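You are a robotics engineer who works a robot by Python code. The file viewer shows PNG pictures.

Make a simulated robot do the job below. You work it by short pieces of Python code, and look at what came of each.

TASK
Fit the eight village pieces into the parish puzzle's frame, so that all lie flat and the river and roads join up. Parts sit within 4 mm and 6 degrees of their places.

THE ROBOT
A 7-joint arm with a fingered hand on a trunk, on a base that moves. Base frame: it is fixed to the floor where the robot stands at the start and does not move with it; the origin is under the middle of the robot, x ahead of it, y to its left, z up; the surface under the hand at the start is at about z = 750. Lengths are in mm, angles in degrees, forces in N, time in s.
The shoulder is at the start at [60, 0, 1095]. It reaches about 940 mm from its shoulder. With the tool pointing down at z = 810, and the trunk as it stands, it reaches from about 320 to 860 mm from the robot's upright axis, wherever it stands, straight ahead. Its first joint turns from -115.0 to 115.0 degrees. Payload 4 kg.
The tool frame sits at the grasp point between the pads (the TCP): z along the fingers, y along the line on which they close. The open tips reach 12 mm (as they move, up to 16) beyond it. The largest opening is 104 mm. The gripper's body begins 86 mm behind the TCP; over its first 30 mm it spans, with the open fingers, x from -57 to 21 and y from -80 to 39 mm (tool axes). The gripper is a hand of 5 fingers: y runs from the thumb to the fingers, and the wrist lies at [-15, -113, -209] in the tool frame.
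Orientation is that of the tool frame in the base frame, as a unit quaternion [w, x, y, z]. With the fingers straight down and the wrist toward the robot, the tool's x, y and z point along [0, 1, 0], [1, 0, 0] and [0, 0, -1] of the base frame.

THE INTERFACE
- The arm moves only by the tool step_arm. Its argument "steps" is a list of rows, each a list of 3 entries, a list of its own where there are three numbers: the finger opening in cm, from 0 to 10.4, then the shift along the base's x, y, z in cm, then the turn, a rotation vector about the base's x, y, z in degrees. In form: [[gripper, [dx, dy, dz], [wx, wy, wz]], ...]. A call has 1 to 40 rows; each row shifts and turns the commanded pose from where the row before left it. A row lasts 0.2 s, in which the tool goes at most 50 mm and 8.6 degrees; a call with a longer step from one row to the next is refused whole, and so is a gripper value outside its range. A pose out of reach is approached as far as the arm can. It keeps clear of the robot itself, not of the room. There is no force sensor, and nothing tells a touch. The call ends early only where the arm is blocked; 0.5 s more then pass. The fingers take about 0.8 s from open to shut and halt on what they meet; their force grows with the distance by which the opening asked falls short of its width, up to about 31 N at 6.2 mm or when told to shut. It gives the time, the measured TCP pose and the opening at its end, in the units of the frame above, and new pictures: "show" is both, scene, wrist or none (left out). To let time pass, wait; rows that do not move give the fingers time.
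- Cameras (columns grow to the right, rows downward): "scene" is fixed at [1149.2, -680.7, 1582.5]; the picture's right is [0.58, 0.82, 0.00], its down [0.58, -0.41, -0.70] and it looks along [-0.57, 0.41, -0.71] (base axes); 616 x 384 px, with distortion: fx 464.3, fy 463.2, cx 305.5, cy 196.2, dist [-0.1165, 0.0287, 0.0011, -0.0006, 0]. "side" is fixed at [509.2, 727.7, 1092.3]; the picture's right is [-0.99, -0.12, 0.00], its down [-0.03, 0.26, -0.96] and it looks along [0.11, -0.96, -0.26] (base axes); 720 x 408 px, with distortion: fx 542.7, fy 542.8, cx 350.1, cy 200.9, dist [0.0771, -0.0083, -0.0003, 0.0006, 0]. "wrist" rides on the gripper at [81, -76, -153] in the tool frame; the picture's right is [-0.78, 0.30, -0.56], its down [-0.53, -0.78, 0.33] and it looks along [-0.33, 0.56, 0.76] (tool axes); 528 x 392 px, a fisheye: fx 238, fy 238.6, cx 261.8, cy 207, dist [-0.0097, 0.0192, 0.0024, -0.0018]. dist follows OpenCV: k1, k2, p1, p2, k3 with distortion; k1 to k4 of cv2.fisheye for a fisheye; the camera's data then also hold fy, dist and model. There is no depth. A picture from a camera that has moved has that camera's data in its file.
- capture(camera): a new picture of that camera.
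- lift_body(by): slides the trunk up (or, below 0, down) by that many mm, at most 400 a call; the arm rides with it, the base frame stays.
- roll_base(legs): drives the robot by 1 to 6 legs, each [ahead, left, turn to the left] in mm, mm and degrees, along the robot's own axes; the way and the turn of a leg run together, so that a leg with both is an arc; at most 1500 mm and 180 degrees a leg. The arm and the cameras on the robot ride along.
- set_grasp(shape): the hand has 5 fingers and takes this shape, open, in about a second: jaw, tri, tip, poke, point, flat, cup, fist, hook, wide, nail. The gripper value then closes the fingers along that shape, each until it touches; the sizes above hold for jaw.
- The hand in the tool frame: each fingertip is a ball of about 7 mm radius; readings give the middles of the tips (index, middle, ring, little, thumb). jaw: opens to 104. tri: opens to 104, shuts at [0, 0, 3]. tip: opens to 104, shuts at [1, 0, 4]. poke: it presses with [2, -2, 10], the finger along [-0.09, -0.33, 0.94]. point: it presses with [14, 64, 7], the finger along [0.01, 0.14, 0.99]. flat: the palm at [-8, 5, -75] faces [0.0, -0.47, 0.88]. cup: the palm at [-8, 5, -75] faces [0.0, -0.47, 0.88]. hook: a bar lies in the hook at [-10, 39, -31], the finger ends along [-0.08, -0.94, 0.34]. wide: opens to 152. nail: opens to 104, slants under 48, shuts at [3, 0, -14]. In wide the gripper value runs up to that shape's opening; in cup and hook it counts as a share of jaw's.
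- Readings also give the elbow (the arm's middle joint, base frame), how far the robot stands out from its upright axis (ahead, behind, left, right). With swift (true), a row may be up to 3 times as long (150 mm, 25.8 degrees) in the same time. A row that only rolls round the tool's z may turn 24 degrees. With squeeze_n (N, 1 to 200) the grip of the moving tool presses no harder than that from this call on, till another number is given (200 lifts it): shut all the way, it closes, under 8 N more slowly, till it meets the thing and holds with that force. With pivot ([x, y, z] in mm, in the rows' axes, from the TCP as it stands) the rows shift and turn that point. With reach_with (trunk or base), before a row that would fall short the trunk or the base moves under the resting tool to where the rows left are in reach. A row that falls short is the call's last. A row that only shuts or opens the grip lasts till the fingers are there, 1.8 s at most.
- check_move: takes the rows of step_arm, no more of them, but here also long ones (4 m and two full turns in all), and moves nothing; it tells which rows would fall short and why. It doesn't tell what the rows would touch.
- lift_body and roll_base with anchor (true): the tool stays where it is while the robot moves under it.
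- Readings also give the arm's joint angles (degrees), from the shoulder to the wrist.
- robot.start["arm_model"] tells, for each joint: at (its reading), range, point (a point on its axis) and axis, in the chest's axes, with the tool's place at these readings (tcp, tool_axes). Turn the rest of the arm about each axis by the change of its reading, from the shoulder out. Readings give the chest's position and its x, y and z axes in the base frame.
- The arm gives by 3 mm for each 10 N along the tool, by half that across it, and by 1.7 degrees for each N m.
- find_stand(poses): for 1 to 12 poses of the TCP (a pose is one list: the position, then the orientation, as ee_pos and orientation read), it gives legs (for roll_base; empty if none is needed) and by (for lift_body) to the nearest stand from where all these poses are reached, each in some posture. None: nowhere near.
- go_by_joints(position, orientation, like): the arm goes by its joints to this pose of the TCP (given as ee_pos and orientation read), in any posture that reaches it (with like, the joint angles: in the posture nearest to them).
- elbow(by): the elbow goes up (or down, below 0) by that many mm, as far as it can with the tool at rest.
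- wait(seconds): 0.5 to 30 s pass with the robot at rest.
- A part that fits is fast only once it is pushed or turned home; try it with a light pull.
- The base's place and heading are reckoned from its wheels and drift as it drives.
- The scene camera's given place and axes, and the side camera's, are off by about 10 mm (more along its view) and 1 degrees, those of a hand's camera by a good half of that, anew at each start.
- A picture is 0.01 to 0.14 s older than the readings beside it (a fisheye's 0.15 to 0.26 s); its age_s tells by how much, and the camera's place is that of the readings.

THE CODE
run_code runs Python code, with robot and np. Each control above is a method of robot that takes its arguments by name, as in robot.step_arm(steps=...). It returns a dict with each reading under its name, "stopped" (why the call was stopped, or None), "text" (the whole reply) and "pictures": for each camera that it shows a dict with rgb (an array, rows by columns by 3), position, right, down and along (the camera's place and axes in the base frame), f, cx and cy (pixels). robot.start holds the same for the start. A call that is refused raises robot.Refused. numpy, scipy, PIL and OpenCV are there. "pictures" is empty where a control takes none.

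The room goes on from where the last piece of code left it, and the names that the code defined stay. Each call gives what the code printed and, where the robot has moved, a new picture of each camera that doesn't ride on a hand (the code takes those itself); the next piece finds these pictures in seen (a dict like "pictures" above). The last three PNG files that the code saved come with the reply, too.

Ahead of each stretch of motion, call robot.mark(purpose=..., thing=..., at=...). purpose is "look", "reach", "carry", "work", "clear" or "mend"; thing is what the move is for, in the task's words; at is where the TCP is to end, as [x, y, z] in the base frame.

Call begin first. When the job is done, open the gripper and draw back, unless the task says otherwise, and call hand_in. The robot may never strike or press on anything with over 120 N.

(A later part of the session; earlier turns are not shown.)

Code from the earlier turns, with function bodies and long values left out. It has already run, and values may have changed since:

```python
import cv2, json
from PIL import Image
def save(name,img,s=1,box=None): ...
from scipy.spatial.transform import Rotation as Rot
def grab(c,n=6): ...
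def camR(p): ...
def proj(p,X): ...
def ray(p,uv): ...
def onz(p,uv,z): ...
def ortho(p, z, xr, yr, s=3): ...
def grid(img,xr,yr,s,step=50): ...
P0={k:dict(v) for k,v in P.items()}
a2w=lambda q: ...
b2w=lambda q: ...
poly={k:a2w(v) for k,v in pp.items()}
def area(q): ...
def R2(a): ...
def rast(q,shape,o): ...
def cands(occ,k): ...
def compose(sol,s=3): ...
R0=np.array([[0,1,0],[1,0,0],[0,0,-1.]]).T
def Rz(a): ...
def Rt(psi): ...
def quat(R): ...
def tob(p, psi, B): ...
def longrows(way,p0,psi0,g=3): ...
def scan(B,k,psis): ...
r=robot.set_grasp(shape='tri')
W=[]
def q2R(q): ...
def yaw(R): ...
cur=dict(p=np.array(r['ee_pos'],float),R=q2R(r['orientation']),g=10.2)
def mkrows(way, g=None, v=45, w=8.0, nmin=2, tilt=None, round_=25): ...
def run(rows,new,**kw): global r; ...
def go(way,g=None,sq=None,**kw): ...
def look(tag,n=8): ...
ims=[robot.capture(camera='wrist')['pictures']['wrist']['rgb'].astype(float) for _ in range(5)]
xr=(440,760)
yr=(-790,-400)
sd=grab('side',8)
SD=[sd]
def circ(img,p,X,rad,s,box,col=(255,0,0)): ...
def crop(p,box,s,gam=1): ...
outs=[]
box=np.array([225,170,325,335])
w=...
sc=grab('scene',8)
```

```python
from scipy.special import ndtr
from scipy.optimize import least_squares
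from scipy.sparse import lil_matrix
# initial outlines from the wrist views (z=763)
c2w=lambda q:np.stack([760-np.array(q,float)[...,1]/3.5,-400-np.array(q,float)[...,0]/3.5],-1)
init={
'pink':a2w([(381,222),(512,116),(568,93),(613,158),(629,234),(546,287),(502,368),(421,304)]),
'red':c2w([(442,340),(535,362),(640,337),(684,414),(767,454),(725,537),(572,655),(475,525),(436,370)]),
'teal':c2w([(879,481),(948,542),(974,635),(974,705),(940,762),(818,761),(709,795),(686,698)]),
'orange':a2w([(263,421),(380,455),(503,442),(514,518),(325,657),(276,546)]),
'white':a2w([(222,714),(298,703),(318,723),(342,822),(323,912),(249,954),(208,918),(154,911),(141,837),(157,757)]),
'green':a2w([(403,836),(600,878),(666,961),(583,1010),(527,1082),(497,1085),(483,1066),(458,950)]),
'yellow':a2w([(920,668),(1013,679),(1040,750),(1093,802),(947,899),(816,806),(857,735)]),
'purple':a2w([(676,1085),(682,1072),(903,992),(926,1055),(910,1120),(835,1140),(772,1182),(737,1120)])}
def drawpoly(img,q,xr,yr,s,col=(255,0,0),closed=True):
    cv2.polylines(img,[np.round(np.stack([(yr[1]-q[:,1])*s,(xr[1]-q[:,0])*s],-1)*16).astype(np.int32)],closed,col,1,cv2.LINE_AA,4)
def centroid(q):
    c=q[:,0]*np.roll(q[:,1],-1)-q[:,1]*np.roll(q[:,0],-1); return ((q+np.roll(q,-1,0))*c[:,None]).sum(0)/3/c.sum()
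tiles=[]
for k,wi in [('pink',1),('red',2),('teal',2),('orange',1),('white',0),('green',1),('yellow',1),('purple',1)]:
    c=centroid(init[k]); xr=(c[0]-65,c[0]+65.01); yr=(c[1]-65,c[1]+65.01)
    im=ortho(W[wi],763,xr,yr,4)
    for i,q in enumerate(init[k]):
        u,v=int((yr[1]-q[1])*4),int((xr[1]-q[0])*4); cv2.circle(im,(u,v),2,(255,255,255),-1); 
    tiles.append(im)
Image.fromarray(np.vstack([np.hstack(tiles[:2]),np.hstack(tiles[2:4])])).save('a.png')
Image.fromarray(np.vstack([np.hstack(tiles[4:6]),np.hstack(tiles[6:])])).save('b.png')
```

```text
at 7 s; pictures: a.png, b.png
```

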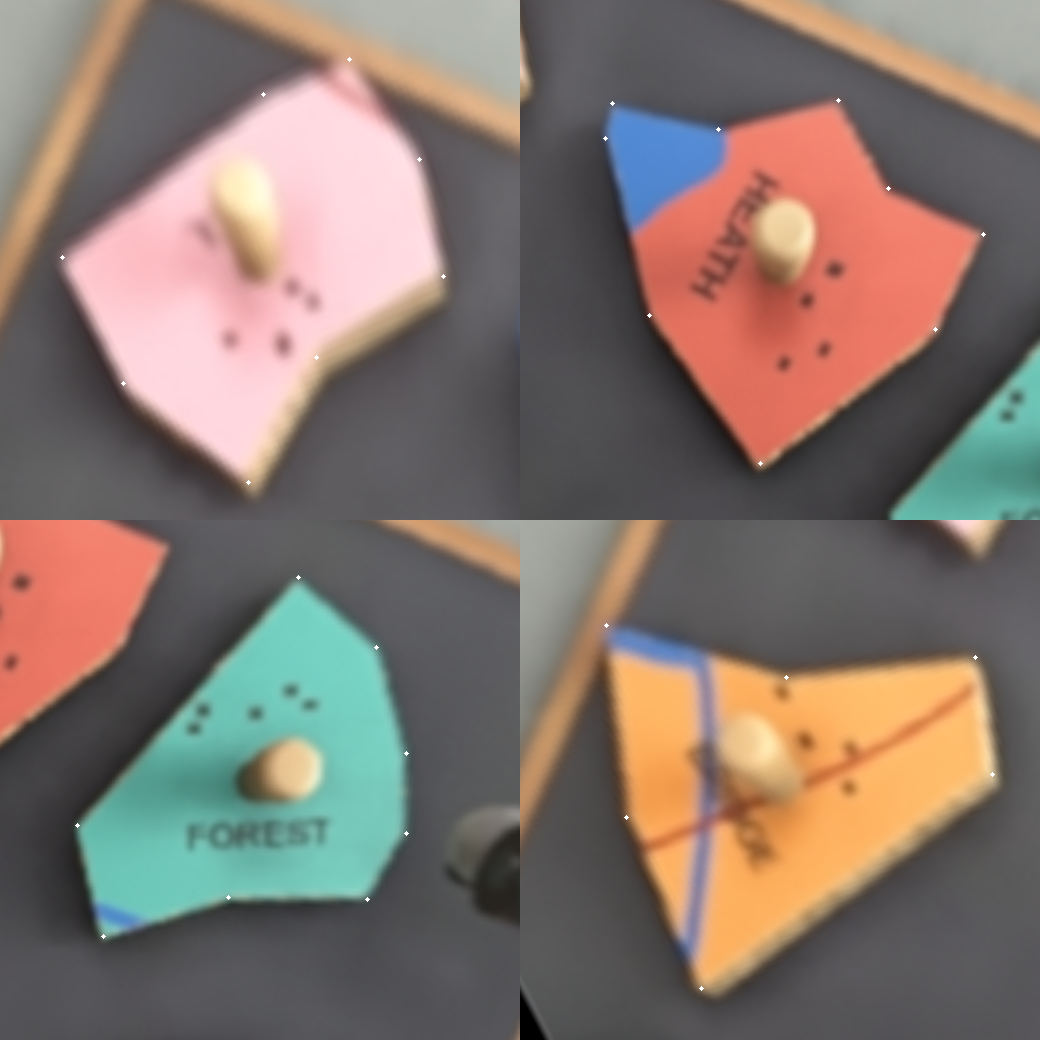

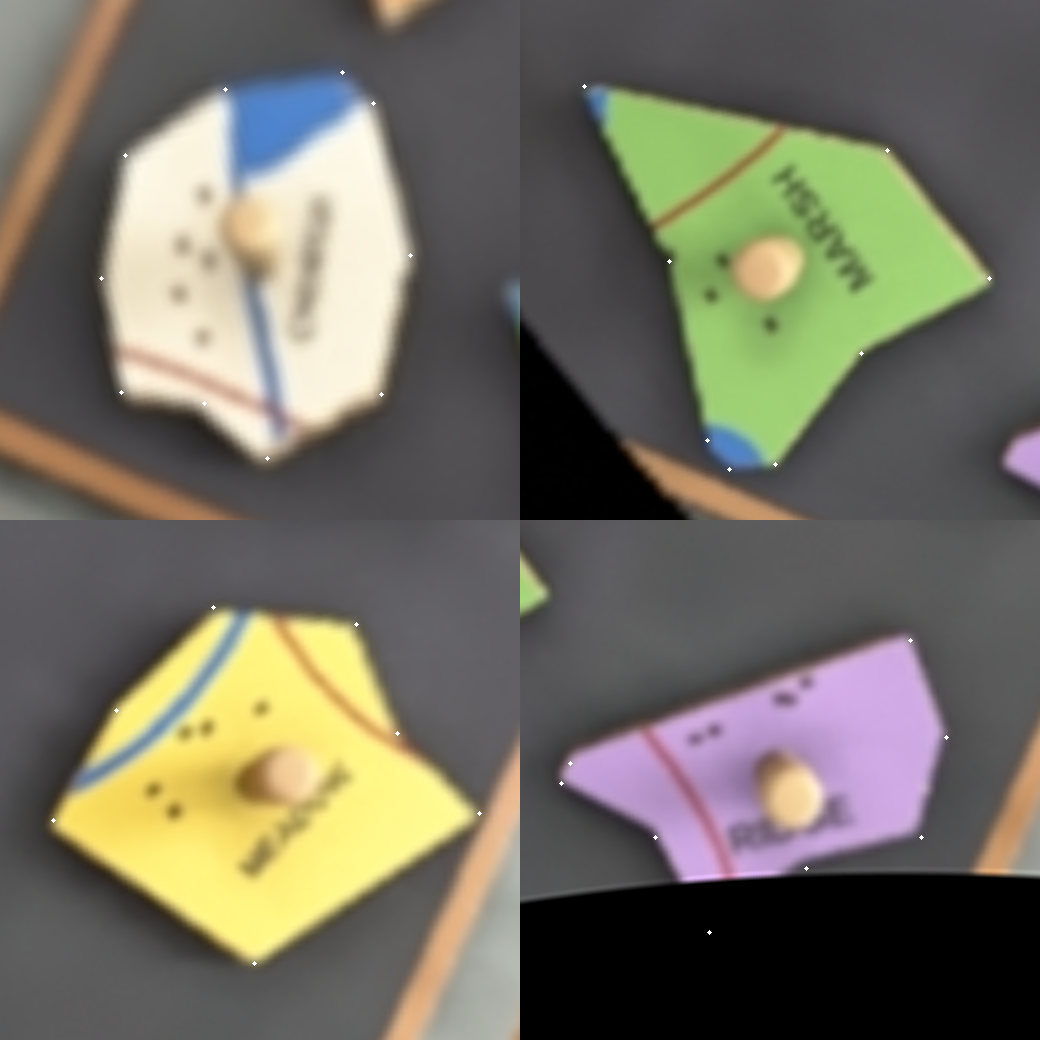

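```python
def sarea(q): return .5*np.sum(q[:,0]*np.roll(q[:,1],-1)-q[:,1]*np.roll(q[:,0],-1))
NAMES=list(init)
X={}; PRI={}   # parameters and priors (mean, sigma)
def addp(n,v,sig,mean=None):
    X[n]=np.array(v,float).copy(); PRI[n]=(np.array(v if mean is None else mean,float).copy(),np.broadcast_to(np.array(sig,float),X[n].shape).copy())
POSE={}  # pose name -> (shape, kind)
for k in NAMES:
    q=init[k]
    if sarea(q)<0: q=q[::-1]
    c=centroid(q); addp('S'+k,(q-c).ravel(),2.5); addp('P'+k+'0',[c[0],c[1],0],[.01,.01,.01]); POSE[k+'0']=(k,'board')
c=X['Pteal0'].copy(); addp('Pteal1',c,.01); POSE['teal1']=('teal','board'); addp('Pteal0',c+[-1,-28.5,0],[20,20,10])
addp('zb',[763],10); addp('th',[7.],2)
addp('Cwrist',np.zeros(6),[5,5,5,.6,.6,.6]); addp('Cscene',np.zeros(6),[12,12,20,1.2,1.2,1.2]); addp('Cside',np.zeros(6),[12,12,20,1.2,1.2,1.2])
# nominal wrist camera in the tool frame from the start reading
_Rm=R0; CT_p=np.array([81,-76,-153.]); CT_R=np.mean([camR(w)@q2R(w['read']['orientation']) for w in W]+[camR(P0['wrist'])@R0],0); u_,s_,v_=np.linalg.svd(CT_R); CT_R=u_@v_
print(R0.T@(P0['wrist']['position']-np.array(robot.start['ee_pos'])))
V=[]
def rv(a): return Rot.from_rotvec(np.radians(a)).as_matrix()
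def addview(p,cam,poses,sig=None):
    v=dict(p=p,cam=cam,poses=list(poses),id=len(V),obs=None)
    if 'f32' not in p: p['f32']=p['rgb'].astype(np.float32)
    if cam=='wrist':
        v['R']=camR(p).T@CT_R; v['t']=p['position']-v['R']@CT_p
        addp('V%d'%v['id'],np.zeros(6),[.5,.5,.5,.12,.12,.12] if sig is None else sig)
    V.append(v); return v
def toolof(v,X=X):
    d=X['V%d'%v['id']]; return v['t']+d[:3],rv(d[3:])@v['R']
def camof(v,X=X):
    p=v['p']; c=X['C'+v['cam']]; o={k:p[k] for k in ('f','fy','cx','cy','dist','model','rgb')}
    if v['cam']=='wrist':
        t,R=toolof(v,X); o['position']=t+R@(CT_p+c[:3]); M=rv(c[3:])@CT_R@R.T
    else:
        M0=camR(p); o['position']=p['position']+M0.T@c[:3]; M=rv(c[3:])@M0
    o['right'],o['down'],o['along']=M; return o
def posemat(pn,v,X=X):
    sh,kind=POSE[pn]; a=X['P'+pn]
    if kind=='board': return np.array([a[0],a[1],X['zb'][0]]),Rz(a[2])
    if kind=='frame': return np.array([a[0],a[1],X['zf'][0]]),Rz(a[2])
    if kind=='in': return np.array([a[0],a[1],X['zf'][0]-X['dp'][0]+X['th'][0]+a[3]]),rv([a[4],a[5],0])@Rz(a[2])
    if kind=='held':
        t,R=toolof(v,X); Rh=R@R0.T   # 'hand' axes: z up, x from thumb to fingers
        return t+Rh@np.array([a[0],a[1],a[3]]),Rh@rv([a[4],a[5],0])@Rz(a[2])
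def verts(pn,v,X=X):
    t,R=posemat(pn,v,X); q=X['S'+POSE[pn][0]].reshape(-1,2); return t+q@R[:,:2].T,R[:,2]
def thick(sh,X=X): return X['dp'][0] if sh=='pocket' else (X['tf'][0] if sh=='outer' else X['th'][0])
WOOD=np.array([1.,.80,.56])
SIG={'wrist':.95,'scene':.8,'side':.7}
def measure(v,pn,rng=2.0,seg=7.,mask=None,dbg=False):
    cam=camof(v); img=v['p']['f32']; H,Wd=img.shape[:2]; sh=POSE[pn][0]
    Q,up=verts(pn,v); n=len(Q); out=[]; sg=SIG[v['cam']]; th=thick(sh)
    ds=np.arange(-rng,rng+.01,.1)
    for i in range(n):
        a,b=Q[i],Q[(i+1)%n]; e=b-a; L=np.linalg.norm(e); nw=np.cross(e/L,up)*(-1 if sh=='pocket' else 1)
        ua,ub=proj(cam,np.array([a,b])); Lp=np.linalg.norm(ub-ua); m=2.2/Lp
        if Lp<6.5: continue
        ns=max(1,int(round((Lp-4.4)/seg))); hl=(Lp-4.4)/ns/2
        for s in range(ns):
            t=m+(1-2*m)*(s+.5)/ns; x=a+e*t
            u0,u1,u2,u3=proj(cam,np.array([x,x+e/L*.5,x+nw*.5,x-up*th]))
            if not(8<u0[0]<Wd-9 and 8<u0[1]<H-9): continue
            if v['cam']=='wrist' and np.hypot(u0[0]-261.8,u0[1]-207)>252: continue
            tg=(u1-u0)/np.linalg.norm(u1-u0); nr=np.array([-tg[1],tg[0]]); nr*=np.sign(nr@(u2-u0))
            w=max(0.,nr@(u3-u0)); 
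            lo=-2.0-rng; hi=2.0+rng+w
            if w>6: hi=2.0+rng
            Rr=int(max(hi,-lo)+hl+2); xs=np.arange(max(0,int(u0[0])-Rr),min(Wd,int(u0[0])+Rr+1)); ys=np.arange(max(0,int(u0[1])-Rr),min(H,int(u0[1])+Rr+1))
            gx,gy=np.meshgrid(xs,ys); dx=gx-u0[0];dy=gy-u0[1]; d=dx*nr[0]+dy*nr[1]; al=dx*tg[0]+dy*tg[1]
            sel=(np.abs(al)<=hl)&(d>=lo)&(d<=hi)
            if sel.sum()<10: continue
            if mask is not None and mask[gy[sel],gx[sel]].any(): continue
            I=img[gy[sel],gx[sel]]; d=d[sel]
            F1=ndtr((d[None]-ds[:,None])/sg)
            if w>6 or w<.15: Bm=np.stack([1-F1,F1],-1); reg=None
            else:
                F2=ndtr((d[None]-ds[:,None]-w)/sg); Bm=np.stack([1-F1,F2,F1-F2],-1); reg=True
            A=np.einsum('kni,knj->kij',Bm,Bm)+1e-6*np.eye(Bm.shape[2]); y=np.einsum('kni,nc->kic',Bm,I)
            if reg:
                # side colour: wood hue, brightness loosely known
                if sh in('pocket','outer'): hue=np.array([1,.62,.42]); s0,ss=75.,25.
                else: hue=WOOD; s0,ss=175.,45.
                hn=hue/np.linalg.norm(hue); Pm=(np.eye(3)-np.outer(hn,hn))*(6/8.)**2+np.outer(hn,hn)*(6/(ss*np.linalg.norm(hue)))**2; mu=hue*s0
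                AA=np.einsum('kij,cd->kicjd',A,np.eye(3)).reshape(-1,9,9); yy=y.reshape(-1,9).copy()
                AA[:,6:,6:]+=Pm; yy[:,6:]+=Pm@mu
                co=np.linalg.solve(AA,yy[...,None])[...,0]; ex=np.einsum('ki,ij,kj->k',co[:,6:]-mu,Pm,co[:,6:]-mu); co=co.reshape(-1,3,3)
            else: co=np.linalg.solve(A,y); ex=0
            E=((np.einsum('kni,kic->knc',Bm,co)-I[None])**2).sum((1,2))+ex
            j=E.argmin()
            if j==0 or j==len(ds)-1: continue
            cv_=E[j-1]+E[j+1]-2*E[j]; dl=ds[j]-.1*(E[j+1]-E[j-1])/(2*cv_)
            rms=np.sqrt(E[j]/I.size); sd=np.sqrt(2*max(rms,2.5)**2/(cv_/.01))
            sd=np.sqrt(.12**2+(3*sd)**2)
            if sd>.7: continue
            out.append(dict(pn=pn,i=i,t=t,uv=u0+dl*nr,nr=nr,sd=sd,w=w,rms=rms,dl=dl,cin=co[j,0],cout=co[j,1],co=co[j]))
    return out
def pack(v):
    v['pk']={}
    for pn in set(o['pn'] for o in v['obs']):
        O=[o for o in v['obs'] if o['pn']==pn]
        v['pk'][pn]=tuple(np.array([o[k] for o in O]) for k in ('i','t','uv','nr','sd'))
def vres(v,X,raw=False):
    cam=camof(v,X); pts=[];meta=[]
    for pn,(i,t,uv,nr,sd) in v['pk'].items():
        Q,up=verts(pn,v,X); pts.append(Q[i]*(1-t[:,None])+Q[(i+1)%len(Q)]*t[:,None]); meta.append((uv,nr,sd))
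    out=[]
    if pts:
        u=proj(cam,np.vstack(pts)); uv,nr,sd=[np.concatenate([m[j] for m in meta]) for j in range(3)]
        e=((u-uv)*nr).sum(1)
        if raw: return e
        e=e/sd/v.get('infl',1.); out.append(np.sign(e)*np.sqrt(4*np.log1p(e*e/4)))
    if 'tips' in v:
        t,R=toolof(v,X); out.append(((proj(cam,t+v['tips'][0]@R.T)-v['tips'][1])/1.2).ravel())
    return np.concatenate(out) if out else np.zeros(0)
def vdeps(v):
    d={'C'+v['cam']}
    if v['cam']=='wrist': d.add('V%d'%v['id'])
    for pn in v['pk']:
        d|={'P'+pn,'S'+POSE[pn][0]}; d|={'board':{'zb'},'frame':{'zf'},'in':{'zf','dp','th'},'held':set()}[POSE[pn][1]]
    return d
EXTRA=[]  # (function of X, deps)
COV={}
def solve(free=None,views=None,iters=5):
    free=[n for n in X if free is None or n in free]; views=[v for v in (V if views is None else views) if v['obs'] is not None]
    off={};N=0
    for n in free: off[n]=N; N+=X[n].size
    blocks=[((lambda X,v=v:vres(v,X)),vdeps(v)) for v in views]+EXTRA
    for it in range(iters):
        Hm=np.zeros((N,N));g=np.zeros(N);cost=0
        for f,deps in blocks:
            deps=[n for n in deps if n in off]
            if not deps: continue
            r0=f(X); cost+=r0@r0; cols=[];idx=[]
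            for n in deps:
                for j in range(X[n].size):
                    X[n][j]+=1e-3; cols.append((f(X)-r0)/1e-3); X[n][j]-=1e-3; idx.append(off[n]+j)
            J=np.array(cols).T; idx=np.array(idx); Hm[np.ix_(idx,idx)]+=J.T@J; g[idx]+=J.T@r0
        for n in free:
            m,s=PRI[n]; i=np.arange(off[n],off[n]+X[n].size); Hm[i,i]+=1/s**2; g[i]+=(X[n]-m)/s**2
        d=-np.linalg.solve(Hm,g)*(1 if it<2 else .8)
        for n in free: X[n]+=d[off[n]:off[n]+X[n].size]
        if np.abs(d).max()<.01: break
    sd=np.sqrt(np.diag(np.linalg.inv(Hm)))
    for n in free: COV[n]=sd[off[n]:off[n]+X[n].size]
    return cost
def handmask(p,g):
    m=np.zeros((392,528),np.uint8)
    if g>8: pl=[(270,190),(282,172),(345,160),(528,235),(528,392),(330,392),(320,325),(240,332),(232,310),(275,285),(290,235)]
    else: pl=[(260,215),(268,195),(292,174),(345,160),(528,235),(528,392),(380,392),(330,305),(300,310),(252,297),(245,275),(258,265),(285,268),(300,240),(278,240)]
    cv2.fillPoly(m,[np.array(pl,np.int32)],1); return m
def remeasure(v,rng=2.0):
    v['obs']=[o for pn in v['poses'] for o in measure(v,pn,rng,mask=v.get('mask'))]
    if v.get('filt'): v['obs']=[o for o in v['obs'] if v['filt'](o)]
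    pack(v)
def dark_out(o): return POSE[o['pn']][1]!='board' or o['w']>6 or (o['cout'].max()<125 and np.ptp(o['cout'])<28)
B0=[k+'0' for k in NAMES]; B1=[k if k!='teal0' else 'teal1' for k in B0]
vs=[addview(W[0],'wrist',B0),addview(W[1],'wrist',B0),addview(W[2],'wrist',B1),addview(P0['wrist'],'wrist',['white0','green0','orange0'],[4,4,1,.15,.15,.6])]
for v,g in zip(vs,[10,4,4,10]): v['mask']=handmask(v['p'],g); v['filt']=dark_out
vs[0]['tips']=(np.array(W[0]['read']['fingertips'])[[0,1,4]],np.array([(277,105),(341,152),(108,730)])/5+[224.6,169.6])
vs[2]['tips']=(np.array(W[2]['read']['fingertips'])[[0,1,4]],np.array([(225,235),(292,287),(168,542)])/5+[224.6,169.6])
for rng in (3.5,2.5,1.5):
    for v in vs: remeasure(v,rng)
    print(solve(),[(len(v['obs']),np.round(np.median(np.abs(vres(v,X,True))),3)) for v in vs])
for n in ['zb','Cwrist','V0','V1','V2','V3','Pteal0']: print(n,X[n].round(2),COV[n].round(2))
```

```text
[  80.1  -75.4 -152.8]
711.7133131079763 [(98, np.float64(0.131)), (152, np.float64(0.062)), (105, np.float64(0.052)), (43, np.float64(0.133))]
308.37716386207353 [(96, np.float64(0.109)), (156, np.float64(0.058)), (106, np.float64(0.03)), (41, np.float64(0.102))]
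233.56997872935955 [(93, np.float64(0.093)), (158, np.float64(0.051)), (107, np.float64(0.03)), (42, np.float64(0.096))]
zb [751.36] [0.93]
Cwrist [ 0.61 -1.82  8.45  0.02  0.03 -0.05] [0.57 0.53 0.81 0.1  0.1  0.11]
V0 [ 0.33 -0.16 -0.46  0.01 -0.01 -0.05] [0.39 0.41 0.41 0.08 0.08 0.07]
V1 [ 0.3  -1.27 -0.14 -0.11  0.12 -0.01] [0.3  0.31 0.33 0.08 0.08 0.07]
V2 [ 0.25  0.02  0.95 -0.04 -0.1  -0.01] [0.34 0.37 0.39 0.09 0.1  0.08]
V3 [-1.37 -1.04 -1.26  0.16 -0.02  0.53] [0.79 0.91 0.65 0.13 0.12 0.12]
Pteal0 [ 572.33 -671.26    0.98] [0.16 0.15 0.21]
at 7 s; pictures: none, as the robot has not moved
```

```python
for v in (vs[0],vs[2]):
    t,R=toolof(v); print((proj(camof(v),t+v['tips'][0]@R.T)-v['tips'][1]).round(2))
# scene camera: coarse alignment from centroids, then edges
sv=addview(P0['scene'],'scene',B0); sv['filt']=dark_out
kk=[k for k in NAMES]
Xw=np.array([[*X['P'+k+'0'][:2],X['zb'][0]] for k in kk]); uv=proj(P0['scene'],np.array([[*centroid(poly[k]),765] for k in kk]))
def f(c):
    Y=dict(X); Y['Cscene']=c; return np.r_[(proj(camof(sv,Y),Xw)-uv).ravel()/.5,c/PRI['Cscene'][1]]
X['Cscene']=least_squares(f,np.zeros(6)).x; print(X['Cscene'])
for rng in (2,1.2):
    remeasure(sv,rng); solve(['Cscene'],[sv]); print(len(sv['obs']),np.median(np.abs(vres(sv,X,True))),X['Cscene'].round(2),COV['Cscene'].round(2))
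box=np.array([100,262,170,330]); im=crop(sc,box,12,.7); cam=camof(sv); t,R=toolof(vs[2])
for i in (0,1,4): circ(im,cam,t+R@np.array(W[2]['read']['fingertips'][i]),7,12,box)
Image.fromarray(im).save('a.png')
box=np.array([355,135,445,205]); im=crop(SD[0],box,14,.8)
for i in (0,1,4): circ(im,SD[0],t+R@np.array(W[2]['read']['fingertips'][i]),7,14,box)
for k in ['teal1','yellow0','red0','orange0']:
    for dz in (0,22):
        u=(proj(SD[0],[*X['P'+k][:2],X['zb'][0]+dz])-box[:2]+.5)*14; cv2.drawMarker(im,(int(u[0]),int(u[1])),(255,0,0),cv2.MARKER_CROSS,14)
Image.fromarray(im).save('b.png')
```

```text
[[-1.6  -2.87]
 [-0.38 -2.25]
 [-2.25  5.63]]
[[-1.33 -1.54]
 [ 1.28 -1.09]
 [-1.23  3.54]]
[ 3.61268096 18.23607198 -0.87085775 -0.3861215  -0.33816237  0.85302985]
96 0.13298131637621655 [13.16 18.72 -0.5  -0.45  0.16  0.7 ] [1.07 1.2  0.66 0.06 0.06 0.04]
95 0.11103898871094292 [13.15 19.05 -0.44 -0.47  0.16  0.7 ] [1.07 1.2  0.65 0.06 0.06 0.04]
at 7 s; pictures: a.png, b.png
```

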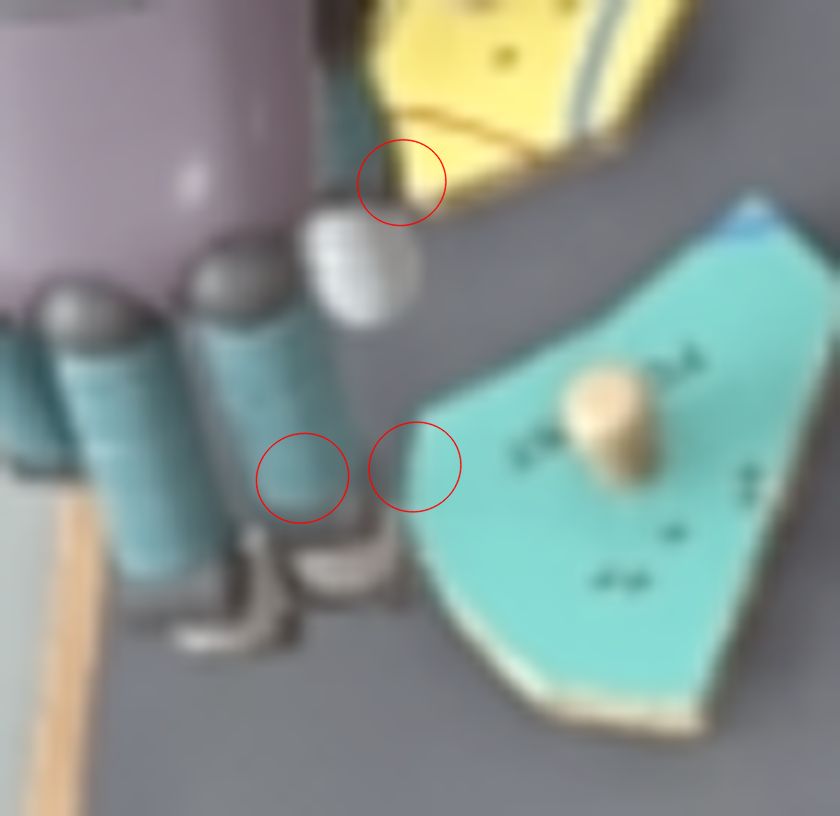

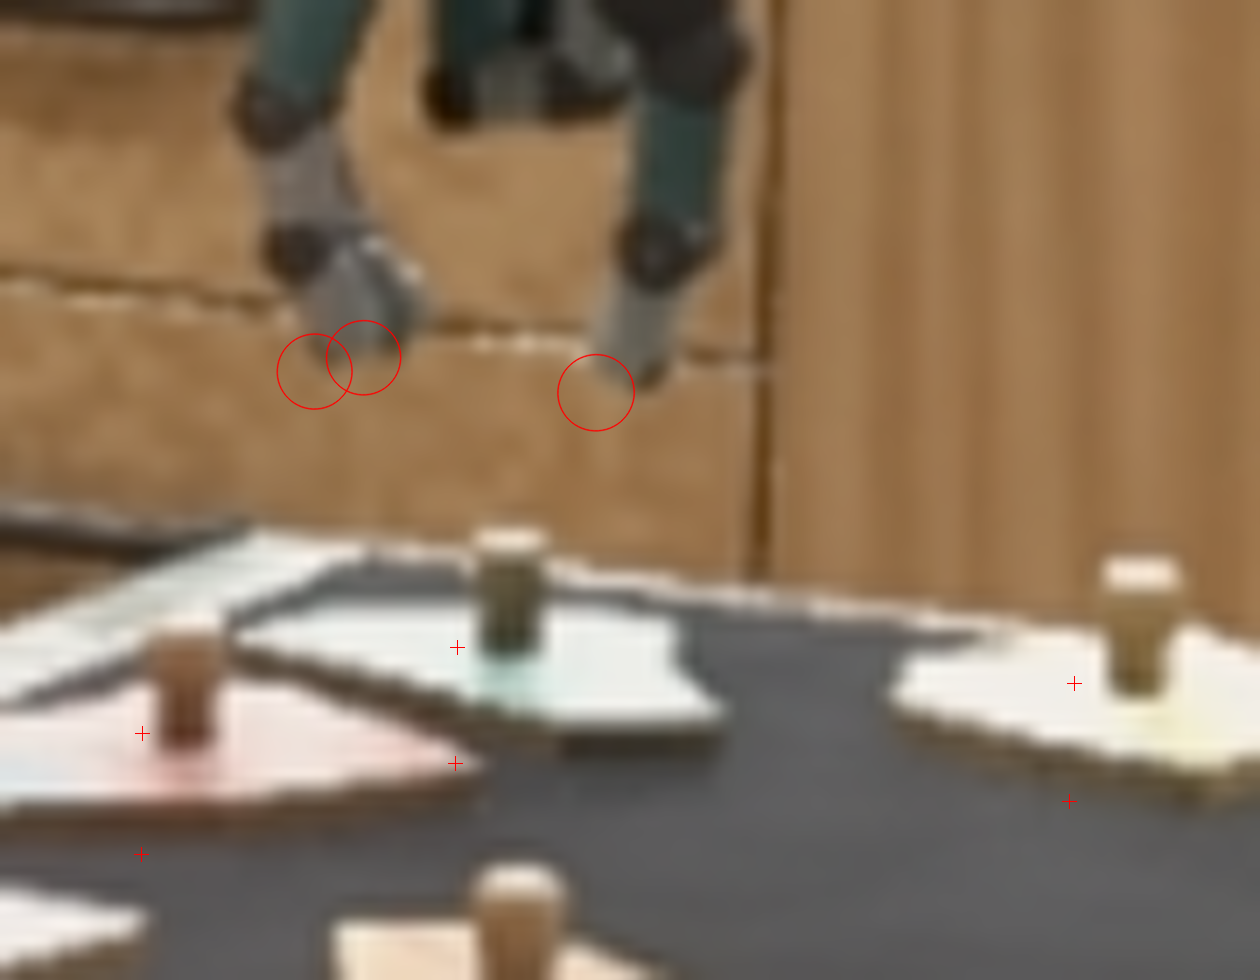

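```python
for k in NAMES:
    for e in '01':
        if 'P'+k+e in X: PRI['P'+k+e]=(X['P'+k+e].copy(),np.array([30,30,15.]))
print(solve(iters=8))
for n in ['zb','Cwrist','Cscene','V0','V1','V2','V3']: print(n,X[n].round(2),COV[n].round(2))
for v in (vs[0],vs[2]):
    t,R=toolof(v); print((proj(camof(v),t+v['tips'][0]@R.T)-v['tips'][1]).round(2))
def cen(pn,X=X):
    a=X['P'+pn]; return a[:2]+R2(a[2])@centroid(X['S'+POSE[pn][0]].reshape(-1,2))
box=np.array([100,262,170,330]); im=crop(sc,box,12,.7); cam=camof(sv); t,R=toolof(vs[2])
for i in (0,1,4): circ(im,cam,t+R@np.array(W[2]['read']['fingertips'][i]),7,12,box)
Image.fromarray(im).save('a.png')
box=np.array([355,135,445,205]); im=crop(SD[0],box,14,.8)
for i in (0,1,4): circ(im,SD[0],t+R@np.array(W[2]['read']['fingertips'][i]),7,14,box)
for k in ['teal1','yellow0','red0','orange0']:
    for dz in (0,22):
        u=(proj(SD[0],[*cen(k),X['zb'][0]+dz])-box[:2]+.5)*14; cv2.drawMarker(im,(int(u[0]),int(u[1])),(255,0,0),cv2.MARKER_CROSS,14)
Image.fromarray(im).save('b.png')
def hcirc(img,p,c,z,rad,s,box,col=(255,0,0)):
    t=np.linspace(0,2*np.pi,60); uv=proj(p,np.stack([c[0]+rad*np.cos(t),c[1]+rad*np.sin(t),np.full(60,z)],-1))
    cv2.polylines(img,[np.round(((uv-box[:2]+.5)*s-.5)*16).astype(np.int32)],True,col,1,cv2.LINE_AA,4)
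def knobtiles(lst,s=9,hw=22):
    T=[]
    for v,pn in lst:
        cam=camof(v); c=cen(pn); zb=posemat(pn,v)[0][2]; u=proj(cam,[*c,zb+11]).round().astype(int); box=np.r_[u-hw,u+hw]
        im=crop(cam,box,s); hcirc(im,cam,c,zb,5.5,s,box); hcirc(im,cam,c,zb+22,7,s,box,(0,0,255)); T.append(im)
    return T
T=knobtiles([(vs[2],'teal1'),(vs[2],'red0'),(vs[2],'pink0'),(vs[1],'green0'),(vs[1],'yellow0'),(vs[1],'orange0')])
Image.fromarray(np.vstack([np.hstack(T[:3]),np.hstack(T[3:])])).save('c.png')
```

```text
278.54472854391173
zb [759.62] [1.56]
Cwrist [ 5.41 -7.   -0.55  0.04  0.25 -0.  ] [0.91 0.91 1.46 0.1  0.09 0.13]
Cscene [18.66  6.79 -2.69 -0.43  0.19  0.77] [1.98 2.19 2.04 0.07 0.11 0.11]
V0 [-0.25 -0.12  0.17 -0.02 -0.01 -0.03] [0.45 0.46 0.4  0.08 0.08 0.07]
V1 [ 0.73 -0.56 -0.46 -0.08  0.09  0.01] [0.33 0.33 0.32 0.08 0.08 0.07]
V2 [-0.42  0.7   0.39 -0.03 -0.07 -0.01] [0.41 0.41 0.38 0.09 0.1  0.07]
V3 [ 0.39  1.51 -0.29  0.13 -0.09  0.54] [0.96 0.97 0.61 0.13 0.11 0.11]
[[-1.23 -0.37]
 [-0.67 -0.29]
 [ 0.    0.39]]
[[-0.48 -0.3 ]
 [ 1.27 -0.46]
 [ 0.23  0.86]]
at 7 s; pictures: a.png, b.png, c.png
```

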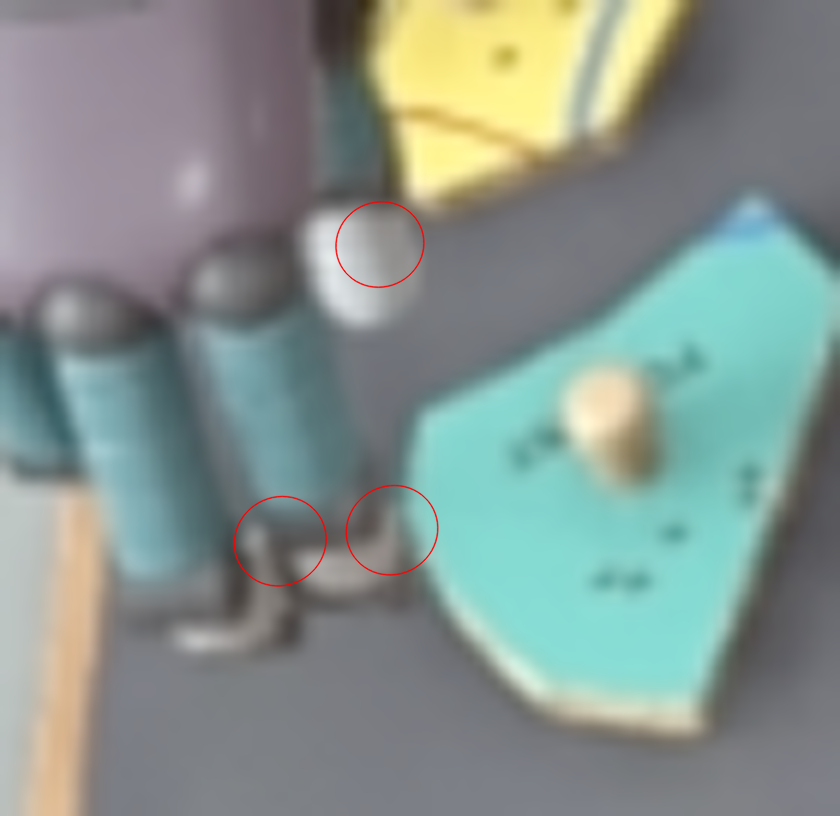

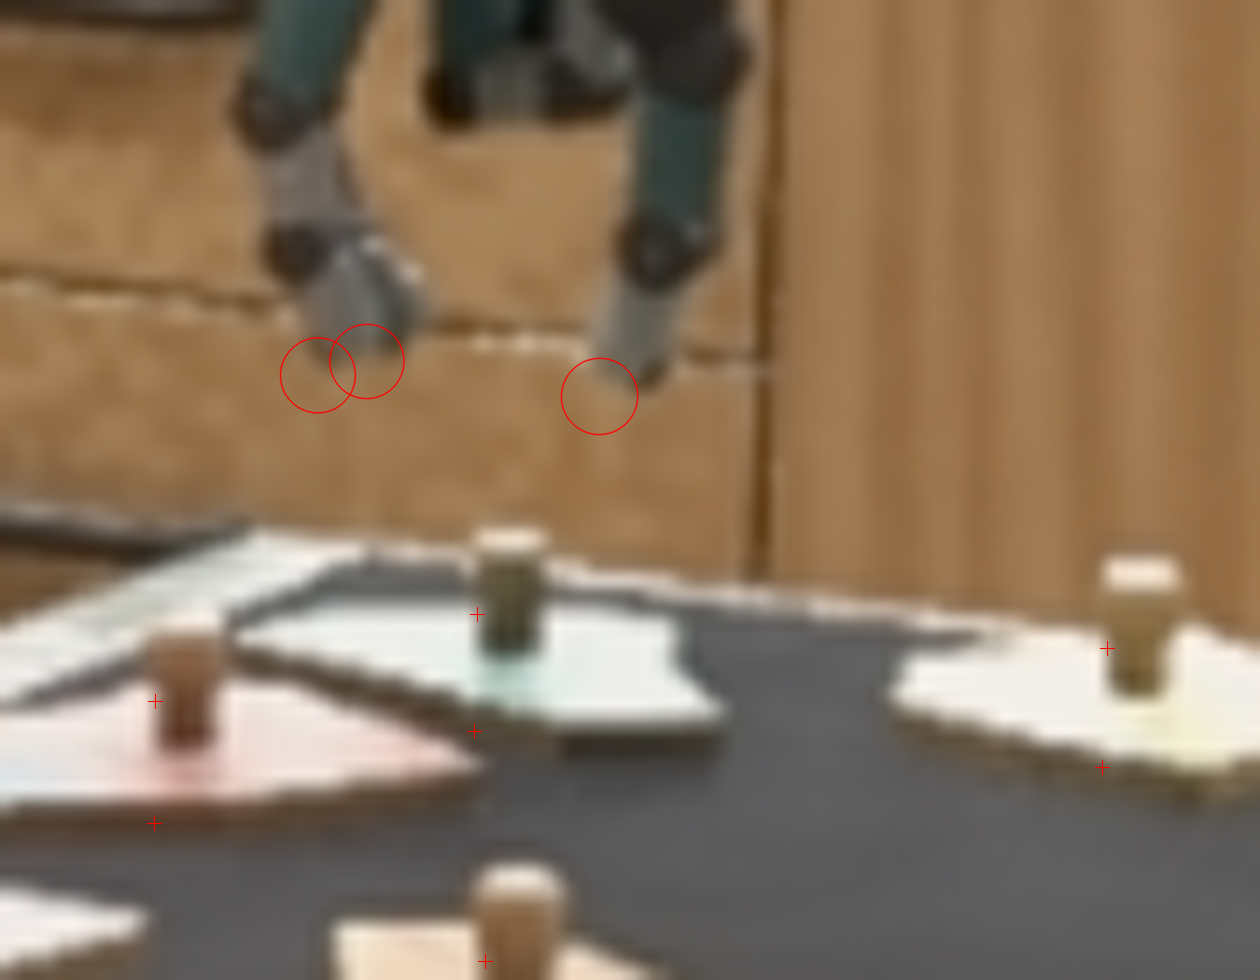

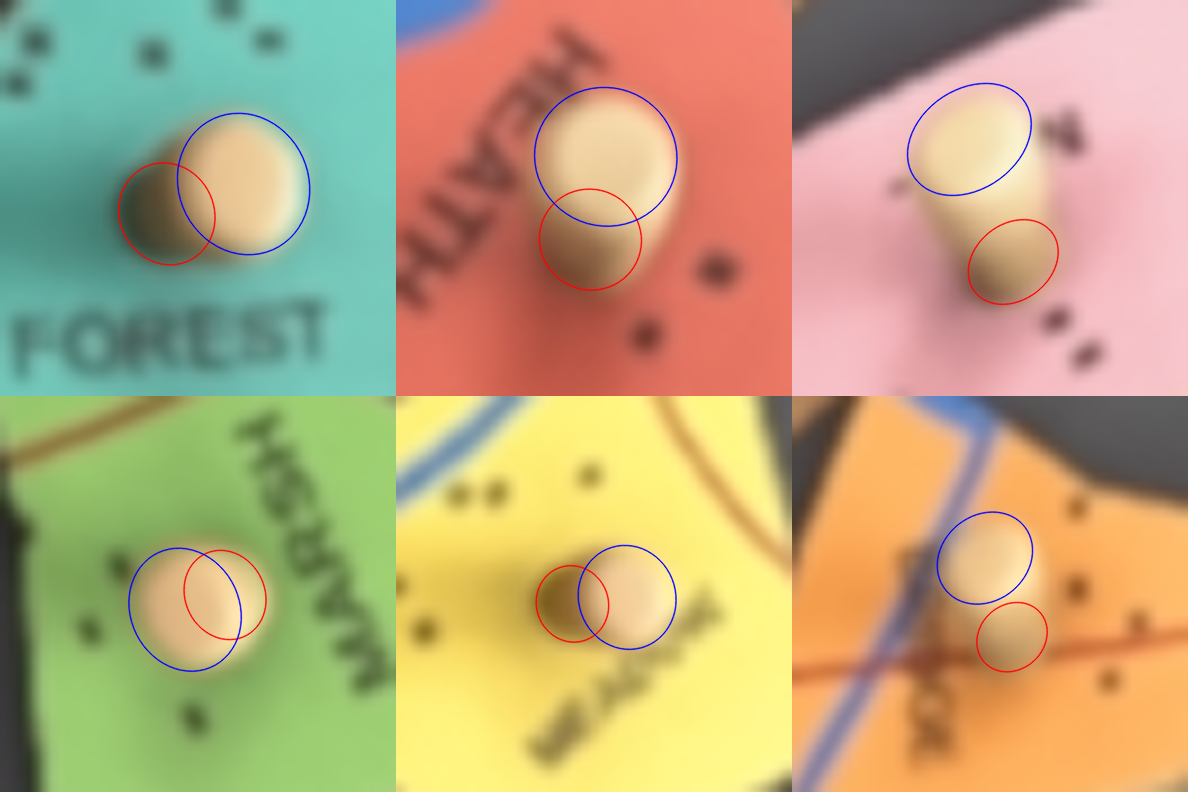

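```python
PRI['zb']=(np.array([765.]),np.array([1.5]))
solve(iters=5)
for n in ['zb','Cwrist','Cscene']: print(n,X[n].round(2),COV[n].round(2))
c=cen('teal1'); print(c)
robot.mark(purpose='reach',thing='teal village piece',at=[float(c[0]),float(c[1]),780])
go([((c[0],c[1],808),-28),((c[0],c[1],780),-28)],v=20,round_=12)
w=look('teal_down')
save('c.png',w['rgb'],5,(150,150,370,350))
sd=grab('side',8); SD.append(sd)
save('b.png',sd['rgb'],14,(355,135,445,205))
```

```text
zb [762.44] [1.1]
Cwrist [ 6.55 -8.11 -2.92  0.05  0.26 -0.  ] [0.8  0.8  1.12 0.1  0.09 0.13]
Cscene [19.22  3.93 -2.46 -0.43  0.19  0.77] [1.97 1.88 2.04 0.07 0.11 0.11]
[ 567.41239683 -631.17524604]
t 8.8 stopped None pos [566.6, -631.0, 780.5] err [-0.81  0.18  0.5 ] rot err [ 0.12 -0.2   0.16] w 39.5 J [40.5, 70.2, 4.1, 59.5, 43.4, 25.5, -71.8]
teal_down frame diffs [ 8.56  0.85  3.03 10.76 12.76 18.8   3.39  0.  ] [[538.5, -522.4, 933.4], [538.5, -522.4, 933.4]]
at 9 s; pictures: scene, side, c.png, b.png
```

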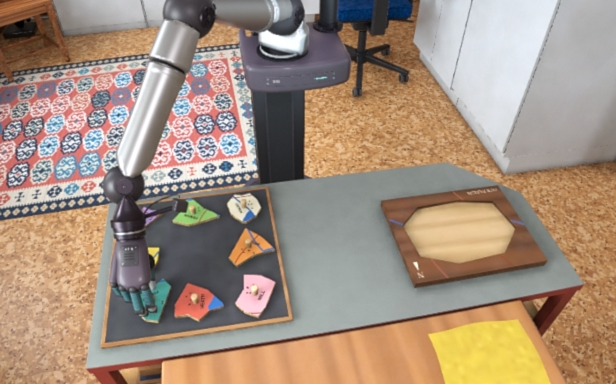

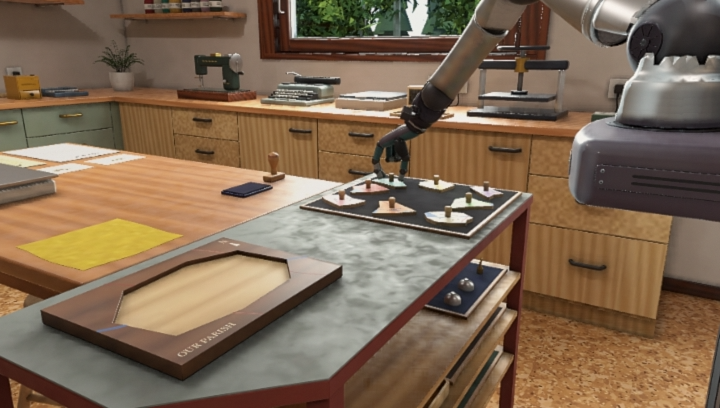

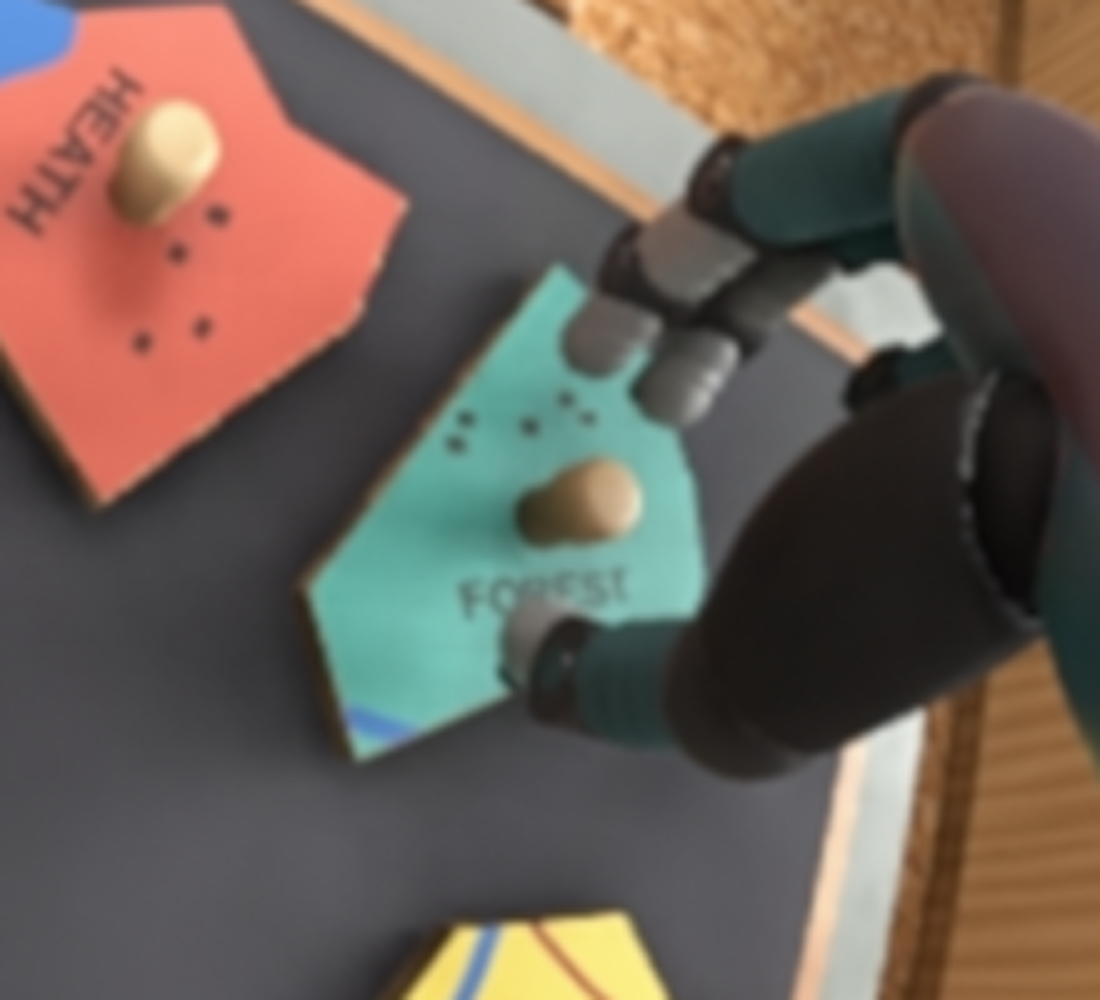

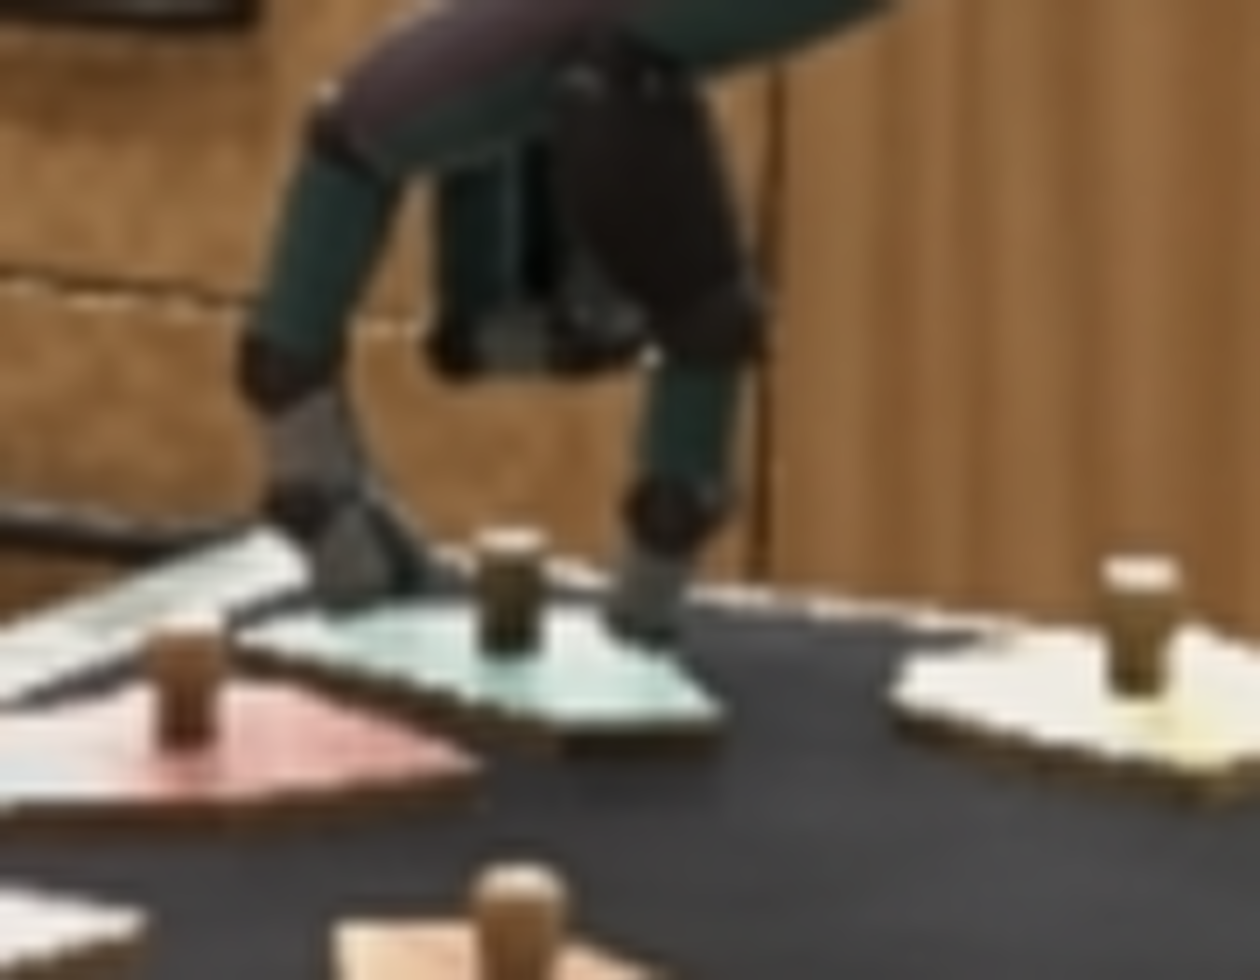

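```python
v=addview(W[-1],'wrist',['teal1','red0','yellow0']); v['mask']=handmask(v['p'],4); v['filt']=dark_out; vs.append(v)
for rng in (2.5,1.5): remeasure(v,rng); solve(['V%d'%v['id']],[v])
print(len(v['obs']),X['V%d'%v['id']].round(2),np.median(np.abs(vres(v,X,True))))
def grip(g,sq=None):
    new=dict(cur); new['g']=g
    return run([[g,[0,0,0],[0,0,0]]],new,**({} if sq is None else {'squeeze_n':sq}))
grip(0.,10); print(r['fingertips'])
w=look('teal_shut'); save('a.png',w['rgb'],5,(150,150,370,350))
robot.mark(purpose='carry',thing='teal village piece',at=[860,88,785])
go([(cur['p']+[0,0,45],-28)],v=25); print(r['fingertips'])
w=look('teal_up'); save('c.png',w['rgb'],5,(150,150,370,350))
sd=grab('side',8); SD.append(sd)
save('b.png',sd['rgb'],14,(355,135,445,205))
```

```text
76 [-0.06  0.06  4.23 -0.13 -0.09  0.13] 0.14719633098753848
t 10.6 stopped None pos [566.5, -630.9, 780.8] err [-0.91  0.28  0.8 ] rot err [ 0.12 -0.2   0.16] w 7.2 J [40.5, 70.2, 4.2, 59.6, 43.4, 25.5, -71.8]
[[8.7, 3.8, 4.0], [-8.3, 11.6, 3.2], [-25.0, -6.6, -57.1], [-36.1, -7.6, -64.9], [-0.5, -9.8, 2.3]]
teal_shut frame diffs [4.9  7.51 4.41 9.04 5.39 5.52 9.93 0.  ] [[538.4, -522.2, 933.7], [538.4, -522.2, 933.7]]
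t 12.0 stopped None pos [568.4, -631.8, 825.7] err [ 0.99 -0.62  0.7 ] rot err [ 0.12 -0.2   0.1 ] w 5.3 J [39.6, 65.0, 2.2, 61.5, 41.9, 28.5, -68.2]
[[7.9, 2.9, 3.2], [-7.7, 11.9, 3.4], [-25.0, -3.6, -65.5], [-36.6, -6.1, -69.9], [-0.5, -9.8, 2.3]]
teal_up frame diffs [4.8  4.07 0.8  4.43 3.05 3.06 3.23 0.  ] [[538.4, -523.4, 977.8], [538.4, -523.4, 977.8]]
at 12 s; pictures: scene, side, a.png, c.png, b.png
```

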